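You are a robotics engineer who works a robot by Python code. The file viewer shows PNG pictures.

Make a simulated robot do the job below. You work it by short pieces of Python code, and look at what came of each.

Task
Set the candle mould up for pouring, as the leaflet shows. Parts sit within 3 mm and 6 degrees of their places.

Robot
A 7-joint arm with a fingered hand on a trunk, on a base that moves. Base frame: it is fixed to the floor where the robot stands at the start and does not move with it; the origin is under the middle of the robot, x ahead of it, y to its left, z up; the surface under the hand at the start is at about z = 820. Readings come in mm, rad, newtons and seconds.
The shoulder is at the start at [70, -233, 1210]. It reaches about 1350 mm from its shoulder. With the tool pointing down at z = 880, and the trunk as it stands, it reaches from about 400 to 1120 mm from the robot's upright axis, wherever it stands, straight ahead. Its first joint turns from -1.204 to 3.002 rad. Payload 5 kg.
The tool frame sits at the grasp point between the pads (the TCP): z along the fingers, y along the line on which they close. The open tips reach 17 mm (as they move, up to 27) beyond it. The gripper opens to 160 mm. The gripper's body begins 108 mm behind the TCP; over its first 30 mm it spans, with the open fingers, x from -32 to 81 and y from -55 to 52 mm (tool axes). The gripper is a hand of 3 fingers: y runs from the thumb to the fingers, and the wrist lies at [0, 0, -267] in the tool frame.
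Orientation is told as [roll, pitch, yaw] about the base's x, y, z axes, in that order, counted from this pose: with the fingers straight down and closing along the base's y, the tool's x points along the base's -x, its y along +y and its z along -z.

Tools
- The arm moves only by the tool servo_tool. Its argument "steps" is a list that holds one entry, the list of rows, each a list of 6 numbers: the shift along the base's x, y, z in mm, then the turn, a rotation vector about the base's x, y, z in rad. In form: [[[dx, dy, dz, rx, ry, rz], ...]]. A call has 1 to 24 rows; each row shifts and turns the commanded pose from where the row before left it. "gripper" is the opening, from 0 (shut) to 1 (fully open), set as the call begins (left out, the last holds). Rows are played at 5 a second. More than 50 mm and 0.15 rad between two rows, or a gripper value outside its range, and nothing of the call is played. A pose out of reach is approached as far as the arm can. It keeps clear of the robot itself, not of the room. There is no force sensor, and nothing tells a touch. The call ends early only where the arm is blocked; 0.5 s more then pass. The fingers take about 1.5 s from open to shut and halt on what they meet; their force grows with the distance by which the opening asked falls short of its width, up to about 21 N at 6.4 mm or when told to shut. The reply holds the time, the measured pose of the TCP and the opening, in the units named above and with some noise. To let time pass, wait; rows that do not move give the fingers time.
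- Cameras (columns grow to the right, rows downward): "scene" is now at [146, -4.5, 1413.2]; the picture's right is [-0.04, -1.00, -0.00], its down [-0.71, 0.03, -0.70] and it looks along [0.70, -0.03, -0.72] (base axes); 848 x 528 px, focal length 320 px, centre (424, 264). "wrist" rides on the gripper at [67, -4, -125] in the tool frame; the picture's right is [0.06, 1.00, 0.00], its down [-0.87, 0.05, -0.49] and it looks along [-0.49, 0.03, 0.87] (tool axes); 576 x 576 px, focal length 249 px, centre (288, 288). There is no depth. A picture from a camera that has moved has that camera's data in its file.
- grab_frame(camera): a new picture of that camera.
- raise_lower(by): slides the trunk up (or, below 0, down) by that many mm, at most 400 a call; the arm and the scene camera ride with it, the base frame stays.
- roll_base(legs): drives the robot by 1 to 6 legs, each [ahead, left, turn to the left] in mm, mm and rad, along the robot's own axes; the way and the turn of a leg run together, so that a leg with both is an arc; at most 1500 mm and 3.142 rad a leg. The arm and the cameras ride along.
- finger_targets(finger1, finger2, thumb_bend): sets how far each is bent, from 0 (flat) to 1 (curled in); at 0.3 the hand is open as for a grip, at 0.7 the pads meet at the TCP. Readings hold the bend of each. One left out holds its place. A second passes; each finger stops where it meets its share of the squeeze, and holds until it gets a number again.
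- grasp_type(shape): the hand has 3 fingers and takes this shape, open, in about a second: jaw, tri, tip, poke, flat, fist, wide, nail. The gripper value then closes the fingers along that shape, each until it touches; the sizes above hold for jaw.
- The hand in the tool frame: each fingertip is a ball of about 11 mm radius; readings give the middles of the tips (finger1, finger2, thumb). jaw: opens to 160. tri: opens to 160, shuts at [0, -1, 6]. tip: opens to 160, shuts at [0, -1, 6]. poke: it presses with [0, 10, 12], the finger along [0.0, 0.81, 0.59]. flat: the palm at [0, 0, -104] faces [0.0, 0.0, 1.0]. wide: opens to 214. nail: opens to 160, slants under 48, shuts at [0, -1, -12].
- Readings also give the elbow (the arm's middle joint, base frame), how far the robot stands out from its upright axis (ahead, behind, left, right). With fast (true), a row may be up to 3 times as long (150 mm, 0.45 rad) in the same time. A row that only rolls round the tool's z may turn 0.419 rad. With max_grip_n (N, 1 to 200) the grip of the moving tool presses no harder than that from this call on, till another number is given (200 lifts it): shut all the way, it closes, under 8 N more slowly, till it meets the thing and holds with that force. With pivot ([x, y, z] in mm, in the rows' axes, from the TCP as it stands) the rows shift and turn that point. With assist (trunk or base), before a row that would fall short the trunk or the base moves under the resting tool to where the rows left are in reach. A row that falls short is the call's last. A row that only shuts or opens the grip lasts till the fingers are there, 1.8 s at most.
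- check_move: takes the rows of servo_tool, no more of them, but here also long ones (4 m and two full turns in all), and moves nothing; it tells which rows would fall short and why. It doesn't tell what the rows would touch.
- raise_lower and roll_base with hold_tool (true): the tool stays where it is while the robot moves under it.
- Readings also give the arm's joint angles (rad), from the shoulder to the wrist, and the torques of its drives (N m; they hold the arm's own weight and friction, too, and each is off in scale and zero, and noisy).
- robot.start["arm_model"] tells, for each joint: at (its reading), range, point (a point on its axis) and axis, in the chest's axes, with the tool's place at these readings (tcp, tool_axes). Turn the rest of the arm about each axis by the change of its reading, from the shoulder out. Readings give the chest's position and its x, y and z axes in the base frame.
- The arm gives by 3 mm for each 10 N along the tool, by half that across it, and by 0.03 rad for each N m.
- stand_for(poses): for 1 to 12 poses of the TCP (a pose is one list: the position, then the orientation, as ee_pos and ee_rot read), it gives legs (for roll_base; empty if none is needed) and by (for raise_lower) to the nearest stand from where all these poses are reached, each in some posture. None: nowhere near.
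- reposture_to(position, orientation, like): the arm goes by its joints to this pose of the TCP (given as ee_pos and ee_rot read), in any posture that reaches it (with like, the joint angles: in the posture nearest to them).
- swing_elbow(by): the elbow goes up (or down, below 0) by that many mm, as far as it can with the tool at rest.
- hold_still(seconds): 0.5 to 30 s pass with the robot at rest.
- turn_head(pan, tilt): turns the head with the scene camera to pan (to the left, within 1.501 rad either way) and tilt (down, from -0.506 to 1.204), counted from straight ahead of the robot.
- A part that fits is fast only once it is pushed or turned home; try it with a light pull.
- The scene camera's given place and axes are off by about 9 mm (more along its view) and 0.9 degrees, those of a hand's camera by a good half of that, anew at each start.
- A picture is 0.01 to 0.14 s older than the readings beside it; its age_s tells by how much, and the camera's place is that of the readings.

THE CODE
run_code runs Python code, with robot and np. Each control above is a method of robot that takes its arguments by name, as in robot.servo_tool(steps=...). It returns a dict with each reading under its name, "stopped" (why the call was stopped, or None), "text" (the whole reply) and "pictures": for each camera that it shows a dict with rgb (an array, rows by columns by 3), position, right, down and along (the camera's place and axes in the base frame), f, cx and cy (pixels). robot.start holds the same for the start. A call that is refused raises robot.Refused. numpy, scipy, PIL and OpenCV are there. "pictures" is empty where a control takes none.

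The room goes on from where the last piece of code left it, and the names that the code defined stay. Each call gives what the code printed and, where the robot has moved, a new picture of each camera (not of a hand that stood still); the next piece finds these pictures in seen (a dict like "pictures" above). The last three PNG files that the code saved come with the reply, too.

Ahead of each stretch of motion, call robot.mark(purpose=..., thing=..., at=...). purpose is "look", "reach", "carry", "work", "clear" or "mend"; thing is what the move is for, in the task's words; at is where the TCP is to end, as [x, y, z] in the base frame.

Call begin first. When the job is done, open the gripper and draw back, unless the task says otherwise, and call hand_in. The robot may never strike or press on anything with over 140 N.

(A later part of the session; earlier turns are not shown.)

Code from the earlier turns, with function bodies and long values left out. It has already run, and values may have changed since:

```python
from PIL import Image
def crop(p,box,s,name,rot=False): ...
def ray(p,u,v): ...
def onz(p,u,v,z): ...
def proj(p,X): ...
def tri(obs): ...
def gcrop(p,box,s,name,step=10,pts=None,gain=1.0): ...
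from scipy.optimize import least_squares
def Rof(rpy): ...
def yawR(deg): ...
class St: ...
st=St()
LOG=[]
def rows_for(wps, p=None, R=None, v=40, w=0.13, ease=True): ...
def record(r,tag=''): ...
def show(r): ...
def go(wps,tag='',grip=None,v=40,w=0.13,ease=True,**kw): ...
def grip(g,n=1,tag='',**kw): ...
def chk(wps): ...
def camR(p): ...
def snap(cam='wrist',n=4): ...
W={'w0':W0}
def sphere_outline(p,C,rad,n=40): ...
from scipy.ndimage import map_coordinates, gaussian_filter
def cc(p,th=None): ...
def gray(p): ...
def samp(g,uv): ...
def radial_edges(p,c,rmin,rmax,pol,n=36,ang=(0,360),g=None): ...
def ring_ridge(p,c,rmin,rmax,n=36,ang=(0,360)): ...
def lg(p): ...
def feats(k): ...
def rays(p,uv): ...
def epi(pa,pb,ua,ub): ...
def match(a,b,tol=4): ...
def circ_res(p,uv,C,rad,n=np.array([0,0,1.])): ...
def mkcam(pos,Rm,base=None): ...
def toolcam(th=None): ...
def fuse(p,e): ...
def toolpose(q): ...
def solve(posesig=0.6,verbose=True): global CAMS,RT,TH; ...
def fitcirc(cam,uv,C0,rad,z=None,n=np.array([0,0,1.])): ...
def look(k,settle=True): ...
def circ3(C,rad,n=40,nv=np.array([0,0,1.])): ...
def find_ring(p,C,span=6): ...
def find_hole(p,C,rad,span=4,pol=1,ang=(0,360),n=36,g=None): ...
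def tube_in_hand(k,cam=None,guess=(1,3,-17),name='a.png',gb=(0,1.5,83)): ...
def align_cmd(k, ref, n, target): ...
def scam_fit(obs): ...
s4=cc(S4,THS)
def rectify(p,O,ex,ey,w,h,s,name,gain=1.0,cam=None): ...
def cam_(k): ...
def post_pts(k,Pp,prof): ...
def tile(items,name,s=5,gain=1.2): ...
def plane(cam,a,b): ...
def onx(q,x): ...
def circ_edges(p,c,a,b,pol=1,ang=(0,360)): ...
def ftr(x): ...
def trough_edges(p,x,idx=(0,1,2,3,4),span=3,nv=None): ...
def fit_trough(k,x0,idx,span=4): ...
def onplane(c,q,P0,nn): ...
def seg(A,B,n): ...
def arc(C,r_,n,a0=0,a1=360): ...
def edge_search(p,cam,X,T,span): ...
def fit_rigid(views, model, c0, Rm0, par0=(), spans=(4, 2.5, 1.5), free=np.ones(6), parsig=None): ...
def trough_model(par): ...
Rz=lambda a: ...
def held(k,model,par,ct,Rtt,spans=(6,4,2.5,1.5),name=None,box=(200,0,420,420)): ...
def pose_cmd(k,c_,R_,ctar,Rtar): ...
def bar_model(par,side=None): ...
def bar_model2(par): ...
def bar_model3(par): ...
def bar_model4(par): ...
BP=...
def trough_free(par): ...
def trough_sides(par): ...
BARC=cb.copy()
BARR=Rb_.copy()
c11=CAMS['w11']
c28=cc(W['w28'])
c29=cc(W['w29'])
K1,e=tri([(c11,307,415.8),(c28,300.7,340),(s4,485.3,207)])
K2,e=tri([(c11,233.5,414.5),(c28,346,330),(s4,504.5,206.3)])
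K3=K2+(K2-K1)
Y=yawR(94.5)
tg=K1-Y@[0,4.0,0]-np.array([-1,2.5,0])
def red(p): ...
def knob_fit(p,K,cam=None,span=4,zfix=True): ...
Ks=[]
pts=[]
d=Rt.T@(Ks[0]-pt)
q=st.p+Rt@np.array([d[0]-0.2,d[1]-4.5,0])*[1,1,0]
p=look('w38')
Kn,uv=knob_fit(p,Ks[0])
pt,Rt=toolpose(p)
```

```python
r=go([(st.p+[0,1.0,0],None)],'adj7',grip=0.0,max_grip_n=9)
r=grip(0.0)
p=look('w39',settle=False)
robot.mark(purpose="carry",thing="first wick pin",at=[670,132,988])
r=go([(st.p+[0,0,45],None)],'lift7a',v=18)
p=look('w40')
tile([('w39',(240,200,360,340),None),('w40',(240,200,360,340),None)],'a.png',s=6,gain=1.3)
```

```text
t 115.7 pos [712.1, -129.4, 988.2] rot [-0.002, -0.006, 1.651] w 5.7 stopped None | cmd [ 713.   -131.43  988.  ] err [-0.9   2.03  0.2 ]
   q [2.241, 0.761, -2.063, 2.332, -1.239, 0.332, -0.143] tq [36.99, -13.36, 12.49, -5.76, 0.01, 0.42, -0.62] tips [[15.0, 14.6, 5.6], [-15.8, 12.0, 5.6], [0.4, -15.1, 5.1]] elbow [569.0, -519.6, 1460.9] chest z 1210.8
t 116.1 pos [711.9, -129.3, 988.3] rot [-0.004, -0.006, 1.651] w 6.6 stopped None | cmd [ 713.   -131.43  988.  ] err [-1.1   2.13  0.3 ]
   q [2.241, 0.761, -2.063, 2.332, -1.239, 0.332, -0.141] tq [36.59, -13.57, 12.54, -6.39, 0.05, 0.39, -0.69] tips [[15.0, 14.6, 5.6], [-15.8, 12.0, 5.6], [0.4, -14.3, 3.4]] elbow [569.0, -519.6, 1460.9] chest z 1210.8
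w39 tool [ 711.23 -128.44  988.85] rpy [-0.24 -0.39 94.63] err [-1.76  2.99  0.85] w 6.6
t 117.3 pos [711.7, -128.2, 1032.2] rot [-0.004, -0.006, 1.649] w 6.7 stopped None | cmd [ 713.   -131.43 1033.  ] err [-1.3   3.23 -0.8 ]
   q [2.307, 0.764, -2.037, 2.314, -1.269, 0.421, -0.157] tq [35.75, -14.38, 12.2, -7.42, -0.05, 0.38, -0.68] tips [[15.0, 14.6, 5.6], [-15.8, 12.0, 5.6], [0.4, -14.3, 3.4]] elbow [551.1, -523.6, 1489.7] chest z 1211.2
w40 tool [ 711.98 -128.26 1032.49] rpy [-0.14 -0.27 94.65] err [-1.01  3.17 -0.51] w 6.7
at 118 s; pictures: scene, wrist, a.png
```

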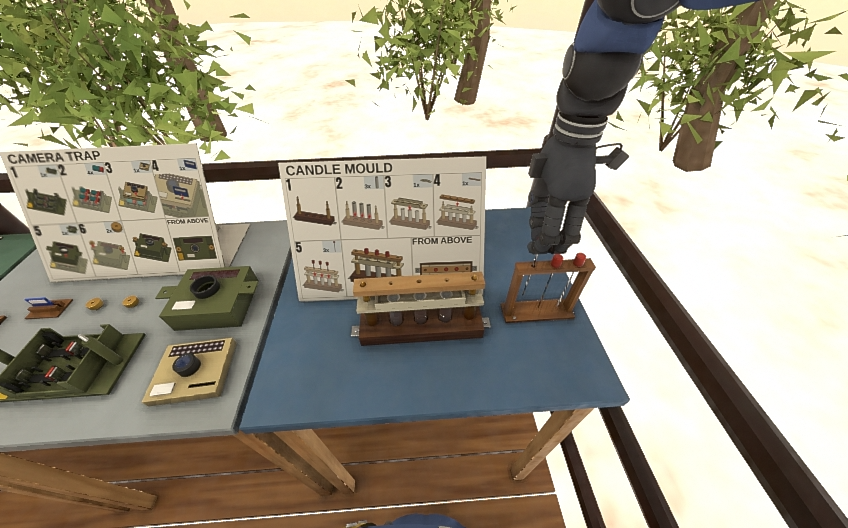

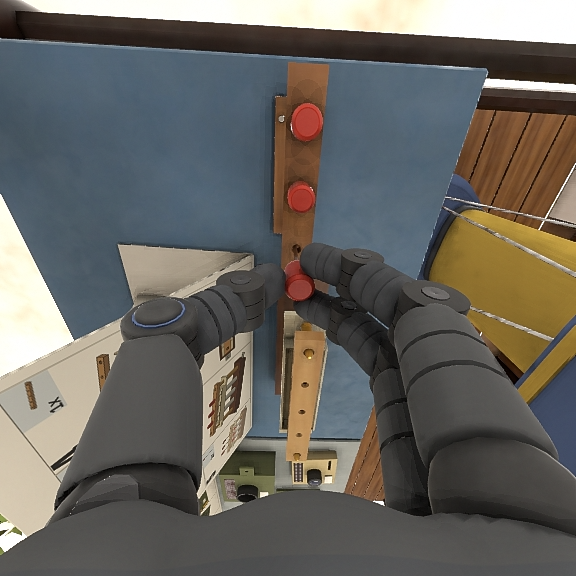

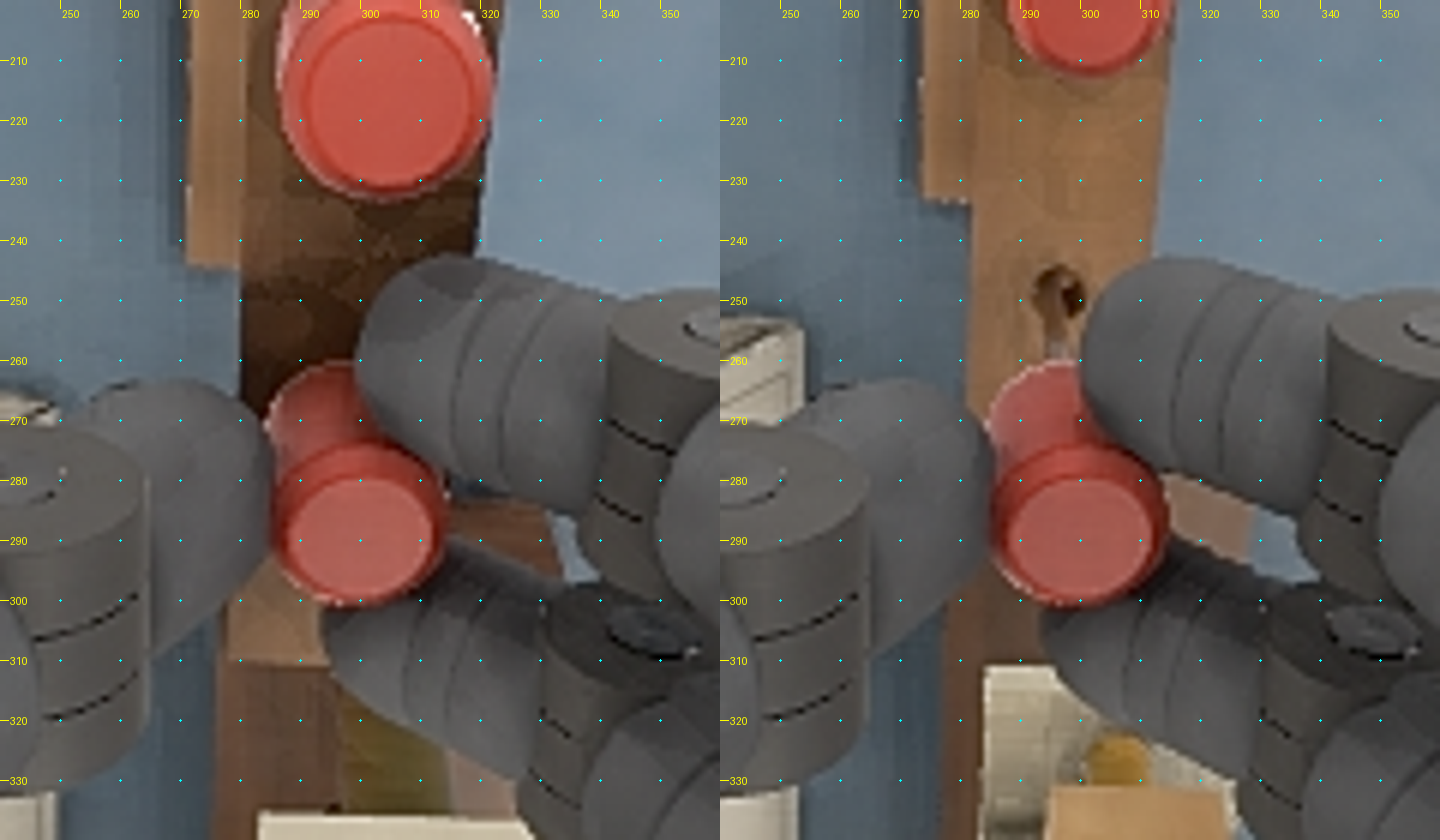

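```python
bax=-BARR[:,0]
HB=[BARC+bax*50,BARC.copy(),BARC-bax*50];print(HB)
tg=HB[0]-Y@[0.8,4.5,0]-np.array([-0.7,2.8,0])
r=go([(st.p+[0,0,95],None),((711,-122,1146),None),((690,0,1150),None),((tg[0],tg[1]-12,1146),None),((tg[0],tg[1],1133),None)],'carry7',v=34)
p=look('w41')
gcrop(p,(255,195,345,320),9,'a.png',gain=1.2)
sc=snap('scene',3);gcrop(sc,(340,170,460,310),7,'b.png',gain=1.2)
```

```text
[array([665.7 , 131.74, 969.73]), array([669.83,  81.91, 969.74]), array([673.97,  32.08, 969.75])]
t 121.0 pos [671.1, 133.9, 1132.6] rot [-0.005, -0.001, 1.65] w 6.7 stopped None | cmd [ 670.82  130.09 1133.  ] err [ 0.28  3.81 -0.4 ]
   q [2.402, 0.298, -1.834, 2.157, -1.103, 0.646, 0.258] tq [35.89, 1.11, 10.9, -10.93, 0.19, 0.41, -0.63] tips [[15.0, 14.6, 5.6], [-15.8, 12.0, 5.6], [0.4, -14.3, 3.4]] elbow [598.0, -284.6, 1609.4] chest z 1209.4
w41 tool [ 671.31  134.54 1132.8 ] rpy [-0.25 -0.14 94.6 ] err [ 0.5   4.46 -0.2 ] w 6.7
at 122 s; pictures: scene, wrist, a.png, b.png
```

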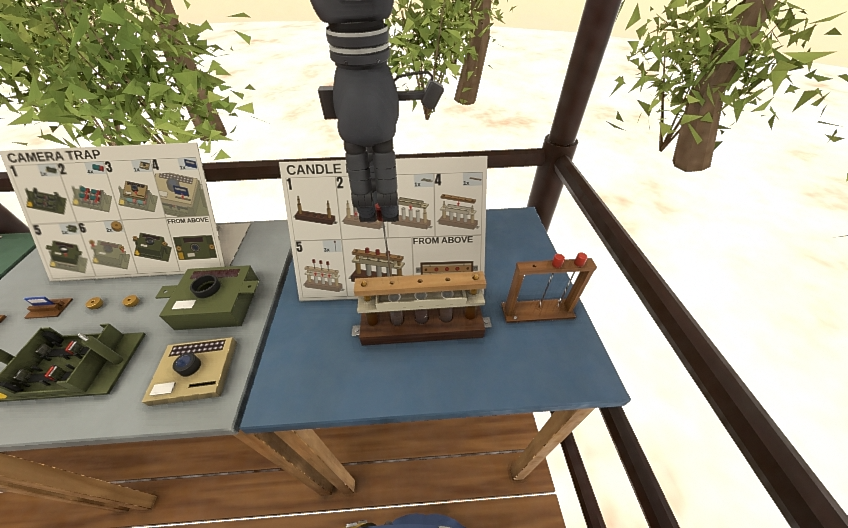

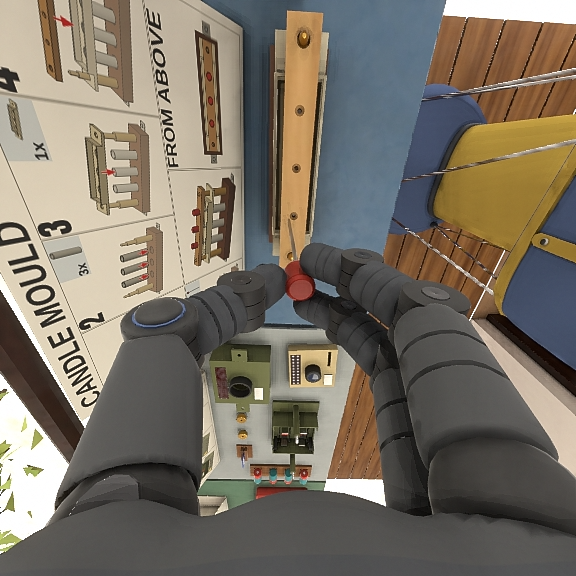

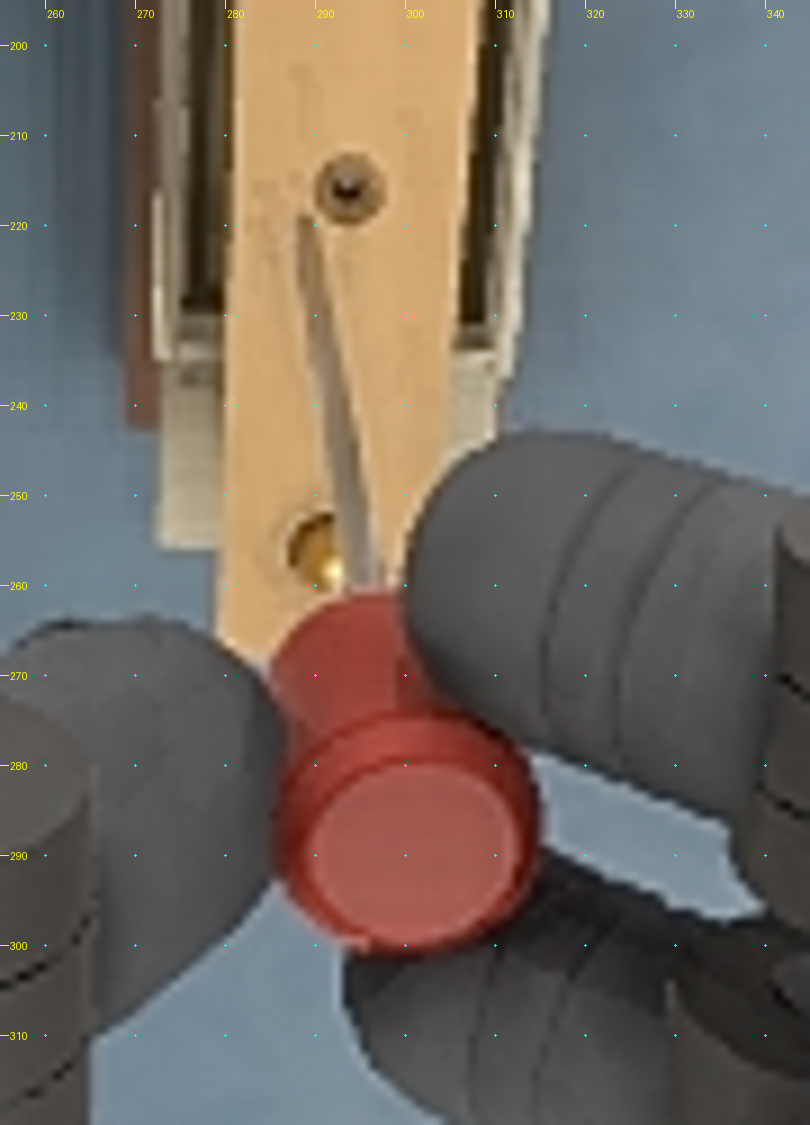

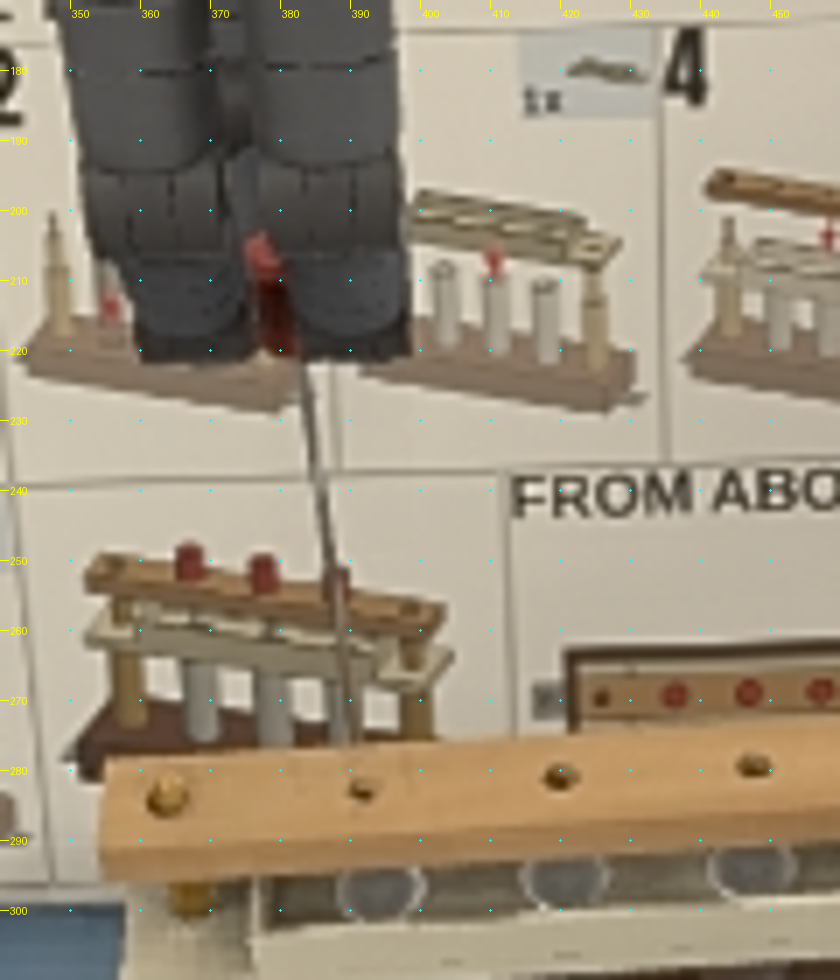

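```python
def bar_free(par):
    L,Wd,r1,r2=par
    m=[seg((-55,s_*Wd,0),(113,s_*Wd,0),40) for s_ in(1,-1)]+[seg((L,-Wd+2,0),(L,Wd-2,0),10)]
    m+=[arc((x,0,0),r2,14) for x in(50,0)]
    return m
def pin_pose(k,tip0,knob0,ztop=-3.4,name='a.png'):
    p=W[k];cam=cc(p);pt,Rt=toolpose(p);g=p['rgb'][...,0].astype(float)
    # knob cap
    K=pt+Rt@(lambda d,o:o+d*(ztop-o[2])/d[2])(ray(toolcam(),*knob0),toolcam()['position'])
    for sp in(2,1.2):
        uv=find_hole(p,K,6.8,span=sp,pol=-1,n=30,g=p['rgb'][...,1].astype(float))
        s=least_squares(lambda x:circ_res(cam,uv,np.r_[x[:2],K[2]],x[2]),np.r_[K[:2],6.8],loss='cauchy',f_scale=0.3);K[:2]=s.x[:2]
    rk=s.x[2]
    # shaft centre line near the tip
    tip0=np.array(tip0,float);kb=proj(cam,K-[0,0,30]);dirn=(kb-tip0)/np.linalg.norm(kb-tip0);cs=[]
    for t in np.arange(3,16,1.):
        c0=tip0+dirn*t;us=np.arange(-4,4.01,0.1);v=samp(g,c0+us[:,None]*[1,0]);w=np.clip(np.median(np.r_[v[:8],v[-8:]])-v-8,0,None)
        cs.append([c0[0]+(w@us)/max(w.sum(),1e-6),c0[1]])
    cs=np.array(cs);co=np.polyfit(cs[:,1],cs[:,0],1)
    vs=np.arange(tip0[1]-3,tip0[1]+3,0.1);v=samp(g,np.stack([np.polyval(co,vs),vs],1));vt=vs[np.argmin(np.gradient(gaussian_filter(v,5)))]+1.0
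    tp=np.array([np.polyval(co,vt),vt]);d=ray(cam,*tp);o=cam['position']-K
    t=-(o@d)+np.sqrt((o@d)**2-(o@o-157**2));T=cam['position']+t*d
    n=(K-T)/157
    gcrop(p,(255,195,345,320),9,name,pts=np.r_[cs,[tp],uv],gain=1.2)
    print('knob',K,'r',round(rk,2),'tip',T,'n',n*100,'tool',Rt.T@(K-pt),Rt.T@(T-pt),'px',tp)
    return K,T,n
K,T,n=pin_pose('w41',(288.6,219),(300.7,289.3))
cbar,Rbar,_,X=fit_rigid([(p,cc(p))],lambda q:bar_free(BP),BARC,BARR,free=np.array([1,1,0,0,0,1.]),spans=(3,2,1.5))
H=cbar-50*Rbar[:,0];print('hole',H,onz(cc(p),293.8,215.9,969.7),'need',H-T)
```

```text
knob [ 665.92  134.29 1136.18] r 6.61 tip [671.94 134.93 979.3 ] n [-3.83 -0.41 99.93] tool [-0.19  5.38 -3.4 ] [  0.04   0.01 153.51] px [288.74 219.9 ]
c [670.35  82.76 969.74] rpy [ -0.5   -0.01 -85.32] par [] res 0.104 n 124
hole [666.27 132.6  969.73] [666.35 132.07 969.7 ] need [-5.67 -2.33 -9.57]
at 122 s; pictures: a.png
```

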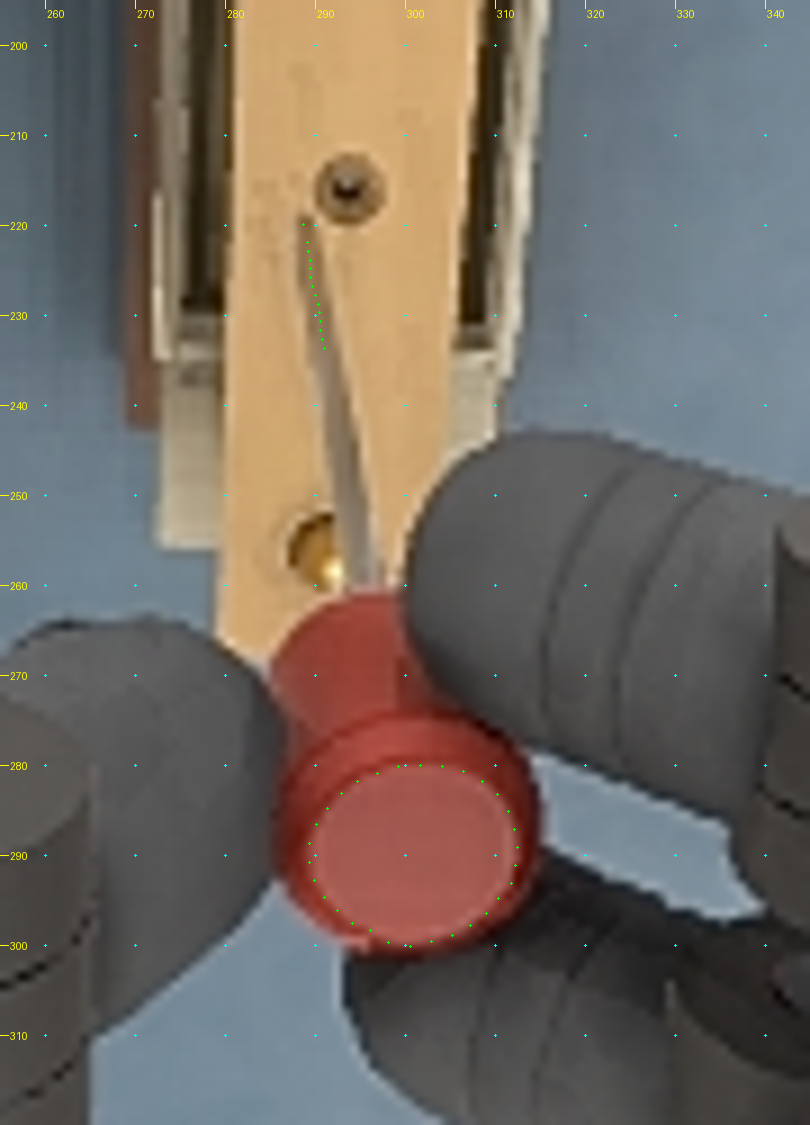

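```python
pc,Rc=align_cmd('w41',T,n,[H[0],H[1]-0.2,972.5])
r=go([(pc,Rc)],'pin1a',v=8)
p=look('w42')
gcrop(p,(270,200,320,250),16,'b.png',step=5,gain=1.2)
pt,Rt=toolpose(p);T2=pt+Rt@(toolpose(W['w41'])[1].T@(T-toolpose(W['w41'])[0]));K2_=pt+Rt@(toolpose(W['w41'])[1].T@(K-toolpose(W['w41'])[0]))
cbar,Rbar,_,X=fit_rigid([(p,cc(p))],lambda q:bar_free(BP),BARC,BARR,free=np.array([1,1,0,0,0,1.]),spans=(3,2,1.5))
H=cbar-50*Rbar[:,0];print('hole',H,'tip',T2,'knob',K2_,'need',H-T2)
```

```text
t 122.3 pos [670.2, 130.5, 1127.6] rot [0.033, -0.005, 1.65] w 6.7 stopped None | cmd [ 671.03  128.18 1126.11] err [-0.83  2.32  1.49]
   q [2.384, 0.305, -1.843, 2.147, -1.1, 0.667, 0.243] tq [37.55, 0.36, 10.9, -9.97, 0.0, 0.48, -0.64] tips [[15.0, 14.6, 5.6], [-15.8, 12.0, 5.6], [0.4, -14.3, 3.4]] elbow [602.8, -288.9, 1601.6] chest z 1209.5
w42 tool [ 670.97  132.26 1128.01] rpy [ 1.86 -0.29 94.61] err [-0.06  4.08  1.89] w 6.7
c [669.42  82.77 969.74] rpy [ -0.5   -0.01 -85.32] par [] res 0.106 n 124
hole [665.34 132.61 969.73] tip [665.93 132.59 974.58] knob [ 665.71  132.   1131.58] need [-0.59  0.02 -4.85]
at 123 s; pictures: scene, wrist, b.png
```

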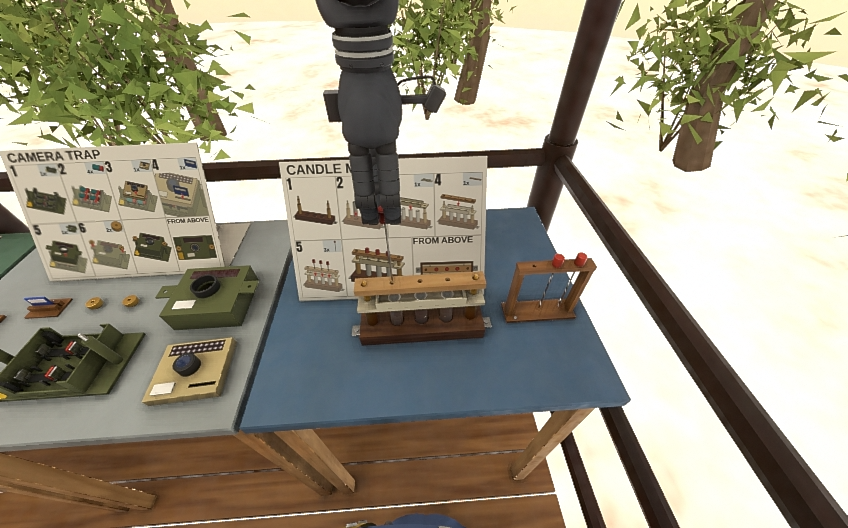

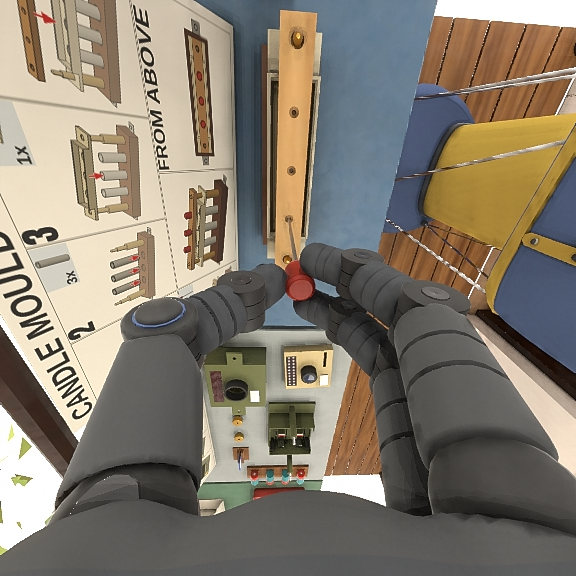

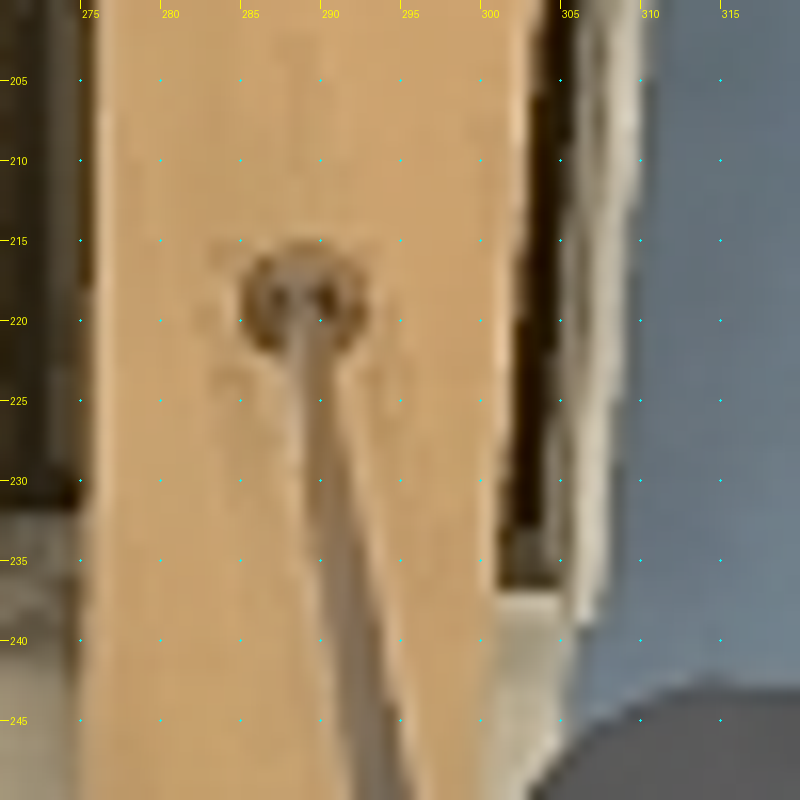

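```python
q=st.p+[-0.3,0,0]
r=go([(q+[0,0,-22],None)],'pin1b',v=7,ease=False)
r=go([(q+[0,0,-118],None)],'pin1c',v=20)
p=look('w43')
def knob_top(k,ztop=-3.4,knob0=(300.7,289.3)):
    p=W[k];cam=cc(p);pt,Rt=toolpose(p)
    K=pt+Rt@(lambda d,o:o+d*(ztop-o[2])/d[2])(ray(toolcam(),*knob0),toolcam()['position'])
    for sp in(2,1.2):
        uv=find_hole(p,K,6.7,span=sp,pol=-1,n=30,g=p['rgb'][...,1].astype(float))
        s=least_squares(lambda x:circ_res(cam,uv,np.r_[x[:2],K[2]],x[2]),np.r_[K[:2],6.7],loss='cauchy',f_scale=0.3);K[:2]=s.x[:2]
    print('knob',K,'r',round(s.x[2],2),'tool',Rt.T@(K-pt));return K
K=knob_top('w43')
def bar_near(par):
    L,Wd,r1,r2=par
    return [seg((-20,s_*Wd,0),(60,s_*Wd,0),30) for s_ in(1,-1)]+[arc((x,0,0),r2,14) for x in(50,0)]
cbar,Rbar,_,X=fit_rigid([(p,cc(p))],lambda q:bar_near(BP),BARC,BARR,free=np.array([1,1,0,0,0,1.]),spans=(3,2,1.5))
H=cbar-50*Rbar[:,0];print('knob-hole',K-H)
gcrop(p,(255,195,345,320),8,'a.png',gain=1.3)
```

```text
t 123.9 pos [669.9, 130.0, 1106.5] rot [0.033, -0.005, 1.65] w 6.7 stopped None | cmd [ 670.73  128.18 1104.11] err [-0.83  1.82  2.39]
   q [2.363, 0.298, -1.859, 2.166, -1.08, 0.628, 0.26] tq [39.0, 0.15, 11.74, -10.49, 0.11, 0.57, -0.6] tips [[15.0, 14.6, 5.6], [-15.8, 12.0, 5.6], [0.4, -14.3, 3.4]] elbow [612.9, -286.6, 1590.2] chest z 1210.3
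t 125.5 pos [669.3, 130.2, 1011.1] rot [0.033, -0.005, 1.65] w 6.7 stopped None | cmd [ 670.73  128.18 1008.11] err [-1.43  2.02  2.99]
   q [2.243, 0.264, -1.925, 2.218, -1.033, 0.447, 0.305] tq [41.14, 1.58, 11.58, -7.17, 0.13, 0.49, -0.56] tips [[15.0, 14.6, 5.6], [-15.8, 12.0, 5.6], [0.4, -14.3, 3.4]] elbow [662.0, -264.6, 1544.2] chest z 1210.2
w43 tool [ 669.52  131.65 1011.37] rpy [ 1.82 -0.3  94.6 ] err [-1.21  3.47  3.26] w 6.7
knob [ 664.05  131.26 1014.93] r 6.62 tool [-0.07  5.59 -3.38]
c [669.65  82.04 969.74] rpy [ -0.5   -0.01 -85.24] par [] res 0.102 n 94
knob-hole [-1.45 -0.61 45.2 ]
at 126 s; pictures: scene, wrist, a.png
```

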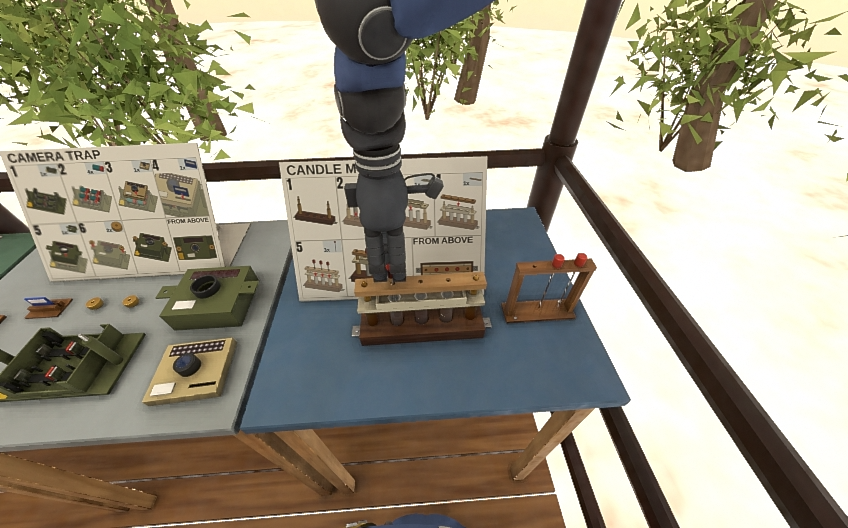

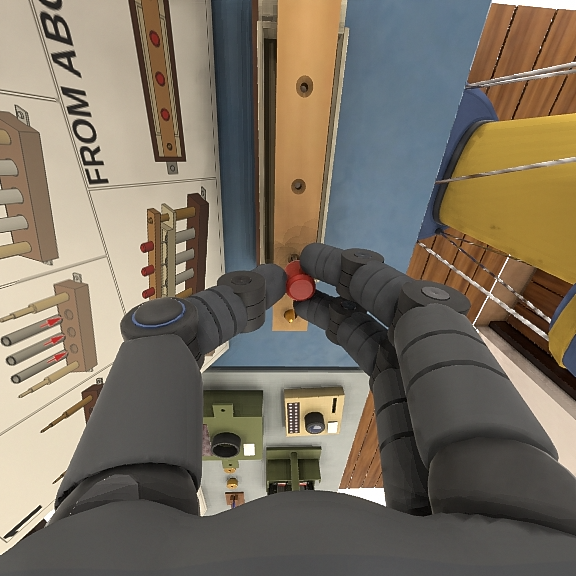

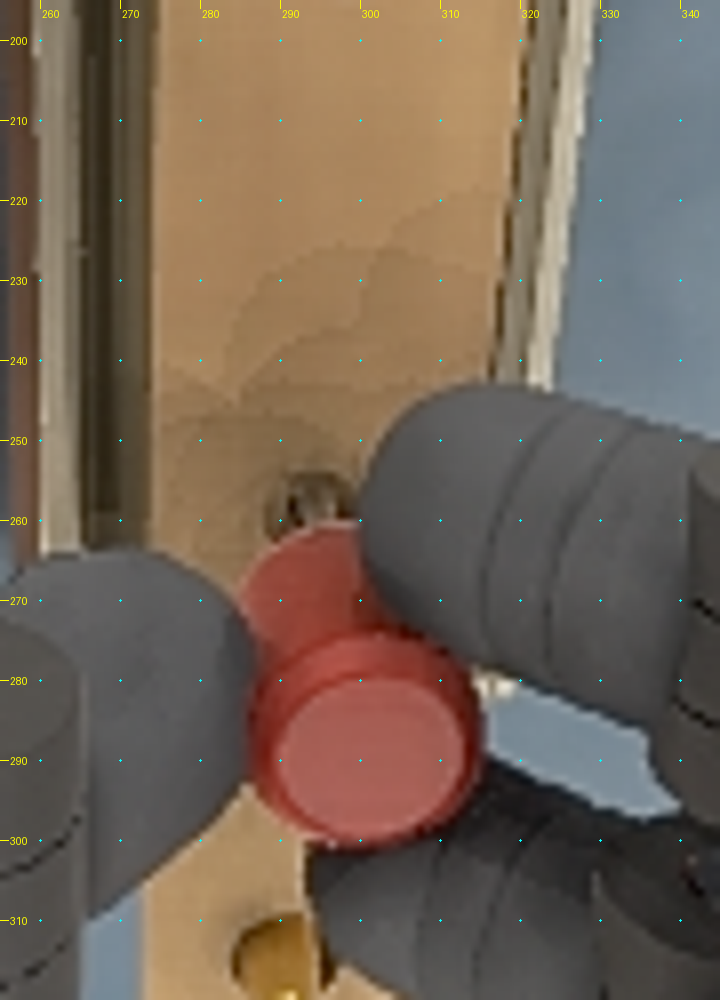

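```python
q=st.p+[1.2,0.4,0]
r=go([(q+[0,0,-5],None),(q+[0,0,-23.8],None)],'pin1d',v=6)
p=look('w44');K=knob_top('w44')
cbar,Rbar,_,X=fit_rigid([(p,cc(p))],lambda q:bar_near(BP),BARC,BARR,free=np.array([1,1,1,0,0,1.]),spans=(3,2,1.5))
H=cbar-50*Rbar[:,0];print('knob-hole',K-H)
gcrop(p,(255,195,345,320),8,'a.png',gain=1.3)
```

```text
t 127.3 pos [671.5, 131.3, 988.0] rot [0.031, -0.005, 1.65] w 6.7 stopped None | cmd [671.93 128.58 984.31] err [-0.43  2.72  3.69]
   q [2.208, 0.253, -1.941, 2.22, -1.03, 0.401, 0.305] tq [38.59, 0.23, 10.5, -6.07, 0.25, 0.58, -0.63] tips [[15.0, 14.6, 5.6], [-15.8, 12.0, 5.6], [0.4, -14.3, 3.4]] elbow [671.6, -263.2, 1530.2] chest z 1210.2
w44 tool [671.86 132.19 987.4 ] rpy [ 1.88 -0.28 94.59] err [-0.08  3.61  3.08] w 6.7
knob [666.59 132.04 990.96] r 6.67 tool [-0.29  5.37 -3.39]
c [671.02  81.69 970.16] rpy [ -0.5   -0.01 -85.37] par [] res 0.101 n 94
knob-hole [-0.39  0.52 20.81]
at 128 s; pictures: scene, wrist, a.png
```

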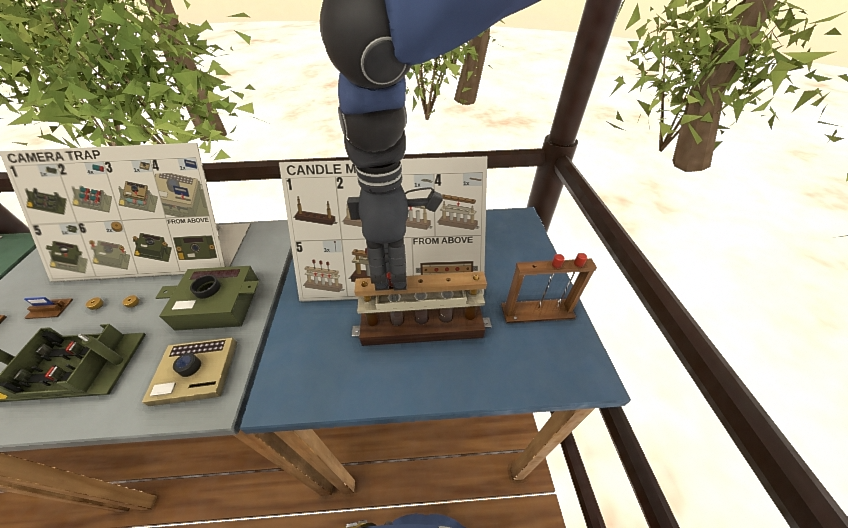

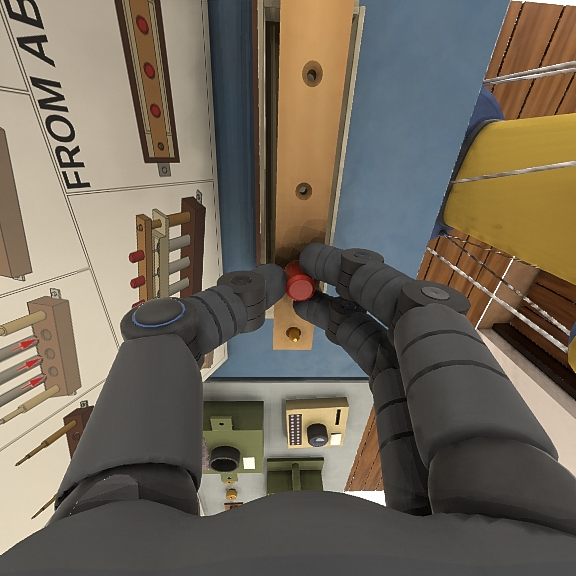

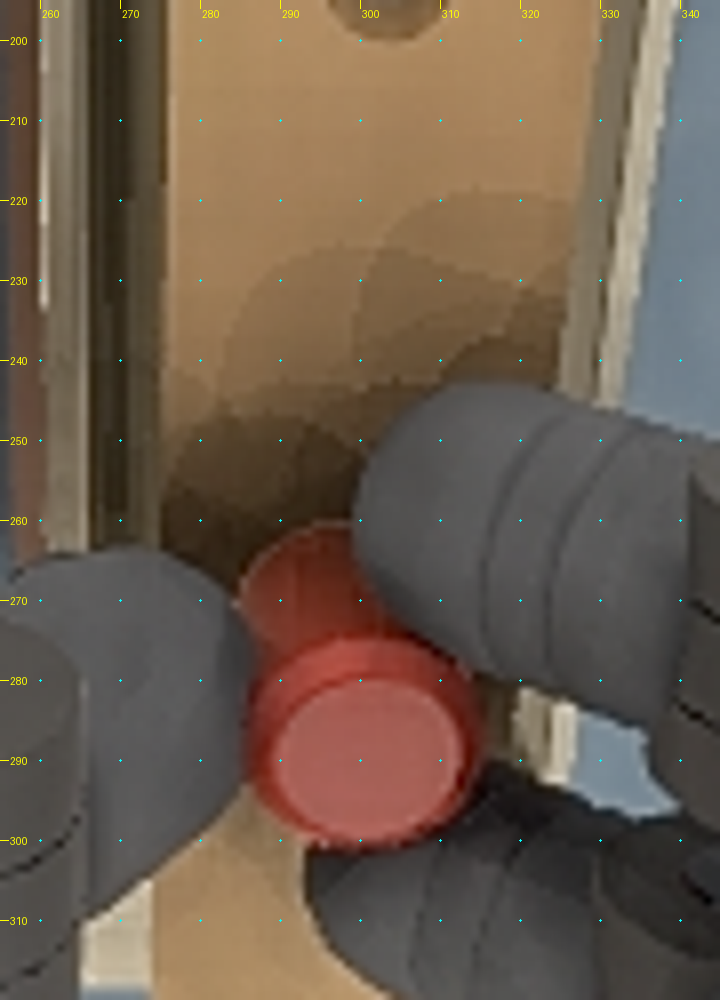

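```python
robot.mark(purpose="clear",thing="first wick pin",at=[672,130,1020])
r=grip(0.22,n=1)
robot.mark(purpose="reach",thing="second wick pin",at=[715,-171,988.5])
tg=Ks[1]-Y@[0.3,4.6,0]-np.array([-1.4,2.8,0])
r=go([(st.p+[0,0,30],None),((676,110,1028),Y),((705,-110,1030),Y),((tg[0],tg[1],1018),Y)],'in8',v=42)
p=look('w45')
def cap_fit(p,K,span=3):
    cam=cc(p);K=np.array(K,float)
    for sp in(span,1.5):
        uv=find_hole(p,K,6.65,span=sp,pol=-1,n=30,g=p['rgb'][...,1].astype(float))
        s=least_squares(lambda x:circ_res(cam,uv,np.r_[x[:2],K[2]],6.65),K[:2],loss='cauchy',f_scale=0.3);K[:2]=s.x
    return K,uv
Kn,uv=knob_fit(p,Ks[1]);Kn2,uv2=cap_fit(p,Kn,span=2);pt,Rt=toolpose(p);print(Kn,Kn2,Rt.T@(Kn-pt),Rt.T@(Kn2-pt))
gcrop(p,(260,170,340,300),7,'a.png',pts=np.r_[uv,uv2])
```

```text
t 129.3 pos [670.0, 130.7, 986.0] rot [0.033, -0.005, 1.65] w 35.5 stopped None | cmd [671.93 128.58 984.31] err [-1.93  2.12  1.69]
   q [2.206, 0.251, -1.943, 2.22, -1.03, 0.401, 0.307] tq [41.87, 1.35, 11.91, -6.9, 0.04, 0.55, -0.63] tips [[15.1, 28.9, 6.6], [-15.5, 28.4, 6.2], [0.4, -28.9, 5.3]] elbow [671.2, -263.7, 1527.8] chest z 1210.1
t 131.8 pos [715.2, -170.2, 1017.9] rot [0.001, -0.004, 1.652] w 34.8 stopped None | cmd [ 716.5  -173.61 1018.  ] err [-1.3   3.41 -0.1 ]
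   q [2.389, 0.799, -2.192, 2.314, -1.21, 0.401, -0.237] tq [33.8, -17.05, 12.52, -8.21, 0.16, 0.55, -0.63] tips [[14.8, 28.0, 7.6], [-15.5, 28.4, 6.2], [0.4, -28.9, 5.3]] elbow [518.7, -539.0, 1499.4] chest z 1211.6
w45 tool [ 715.55 -169.7  1018.34] rpy [ 0.08 -0.26 94.6 ] err [-0.95  3.9   0.34] w 34.8
[ 710.65 -170.78  992.2 ] [ 710.56 -170.11  992.2 ] [ 0.79  4.94 26.14] [ 0.12  4.97 26.14]
at 132 s; pictures: scene, wrist, a.png
```

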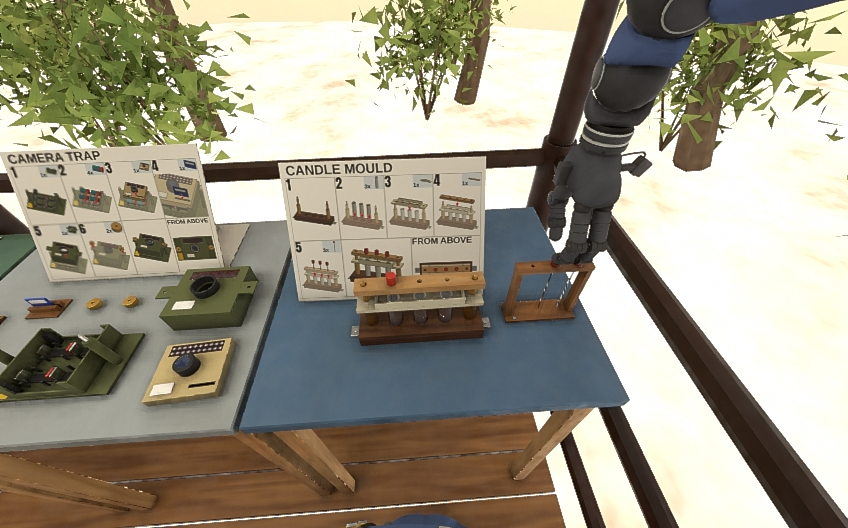

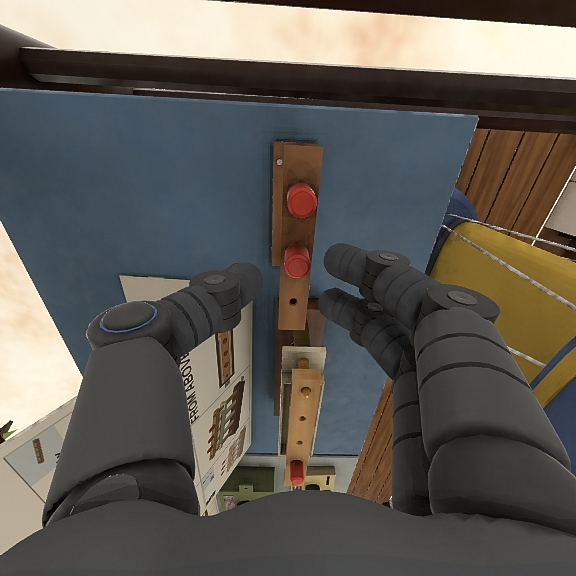

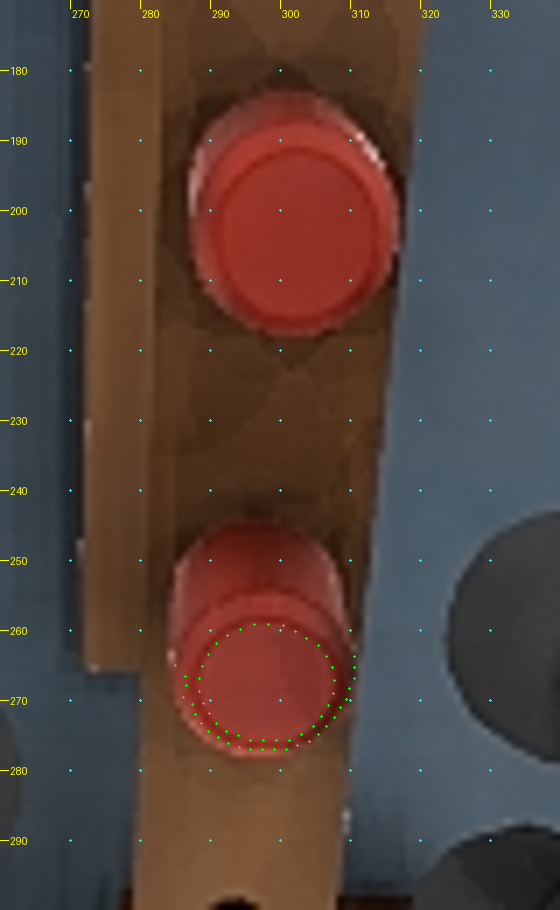

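```python
q=st.p+[-0.2,0.2,0]
r=go([([q[0],q[1],1003],None),([q[0],q[1],988.3],None)],'down8',v=15)
r=grip(0.0,max_grip_n=9)
p=look('w46');Ka=knob_top('w46')
Image.fromarray(p['rgb'][200:340,240:360]).resize((720,840),Image.BICUBIC).save('b.png')
assert 3<LOG[-1]['r']['width']<10
robot.mark(purpose="carry",thing="second wick pin",at=[675,82,988])
tg=HB[1]-Y@[0,5.2,0]-np.array([-0.3,3.8,0])
q=st.p.copy()
r=go([(q+[0,0,40],None)],'lift8a',v=20,ease=False)
r=go([(q+[0,0,140],None),(q+[-1,8,158],None),((692,-20,1150),None),((tg[0],tg[1]-12,1146),None),((tg[0],tg[1],1133),None)],'carry8',v=34)
p=look('w47')
gcrop(p,(255,195,345,320),9,'a.png',gain=1.2)
```

```text
t 133.2 pos [716.1, -171.4, 988.4] rot [0.003, -0.005, 1.65] w 34.8 stopped None | cmd [ 716.3  -173.41  988.3 ] err [-0.2   2.01  0.1 ]
   q [2.353, 0.796, -2.217, 2.323, -1.185, 0.349, -0.229] tq [35.97, -15.99, 12.42, -6.32, 0.09, 0.36, -0.59] tips [[14.8, 28.0, 7.6], [-15.5, 28.4, 6.2], [0.4, -28.9, 5.3]] elbow [535.1, -537.3, 1485.7] chest z 1208.1
t 134.9 pos [716.0, -171.2, 988.8] rot [0.001, -0.005, 1.65] w 5.3 stopped None | cmd [ 716.3  -173.41  988.3 ] err [-0.3   2.21  0.5 ]
   q [2.354, 0.796, -2.217, 2.323, -1.183, 0.349, -0.229] tq [35.25, -16.13, 12.15, -5.97, 0.0, 0.49, -0.63] tips [[15.5, 12.4, 5.3], [-14.8, 12.9, 6.0], [-0.4, -14.9, 5.0]] elbow [535.1, -537.3, 1485.7] chest z 1208.1
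w46 tool [ 715.72 -170.39  989.33] rpy [ 0.04 -0.26 94.58] err [-0.59  3.02  1.03] w 5.1
knob [ 710.55 -170.47  992.74] r 6.6 tool [-0.35  5.16 -3.4 ]
t 136.3 pos [715.5, -171.3, 1027.1] rot [0.001, -0.005, 1.65] w 5.1 stopped None | cmd [ 716.3  -173.41 1028.3 ] err [-0.8   2.11 -1.2 ]
   q [2.41, 0.796, -2.197, 2.309, -1.211, 0.422, -0.241] tq [33.68, -17.18, 11.74, -8.03, 0.11, 0.46, -0.73] tips [[15.5, 12.4, 5.3], [-15.6, 11.5, 5.6], [-0.1, -14.7, 3.8]] elbow [517.9, -535.9, 1501.9] chest z 1209.4
t 139.1 pos [676.3, 80.2, 1134.5] rot [0.001, -0.004, 1.65] w 5.2 stopped None | cmd [ 675.32   78.51 1133.  ] err [0.98 1.69 1.5 ]
   q [2.433, 0.387, -1.887, 2.204, -1.105, 0.651, 0.195] tq [35.61, -2.35, 10.47, -10.55, 0.09, 0.37, -0.58] tips [[15.5, 12.4, 5.3], [-15.6, 11.5, 5.6], [-0.1, -14.7, 3.8]] elbow [580.4, -335.7, 1607.3] chest z 1208.3
w47 tool [ 675.7    81.65 1134.48] rpy [ 0.04 -0.26 94.61] err [0.38 3.14 1.48] w 5.2
at 140 s; pictures: scene, wrist, b.png, a.png
```

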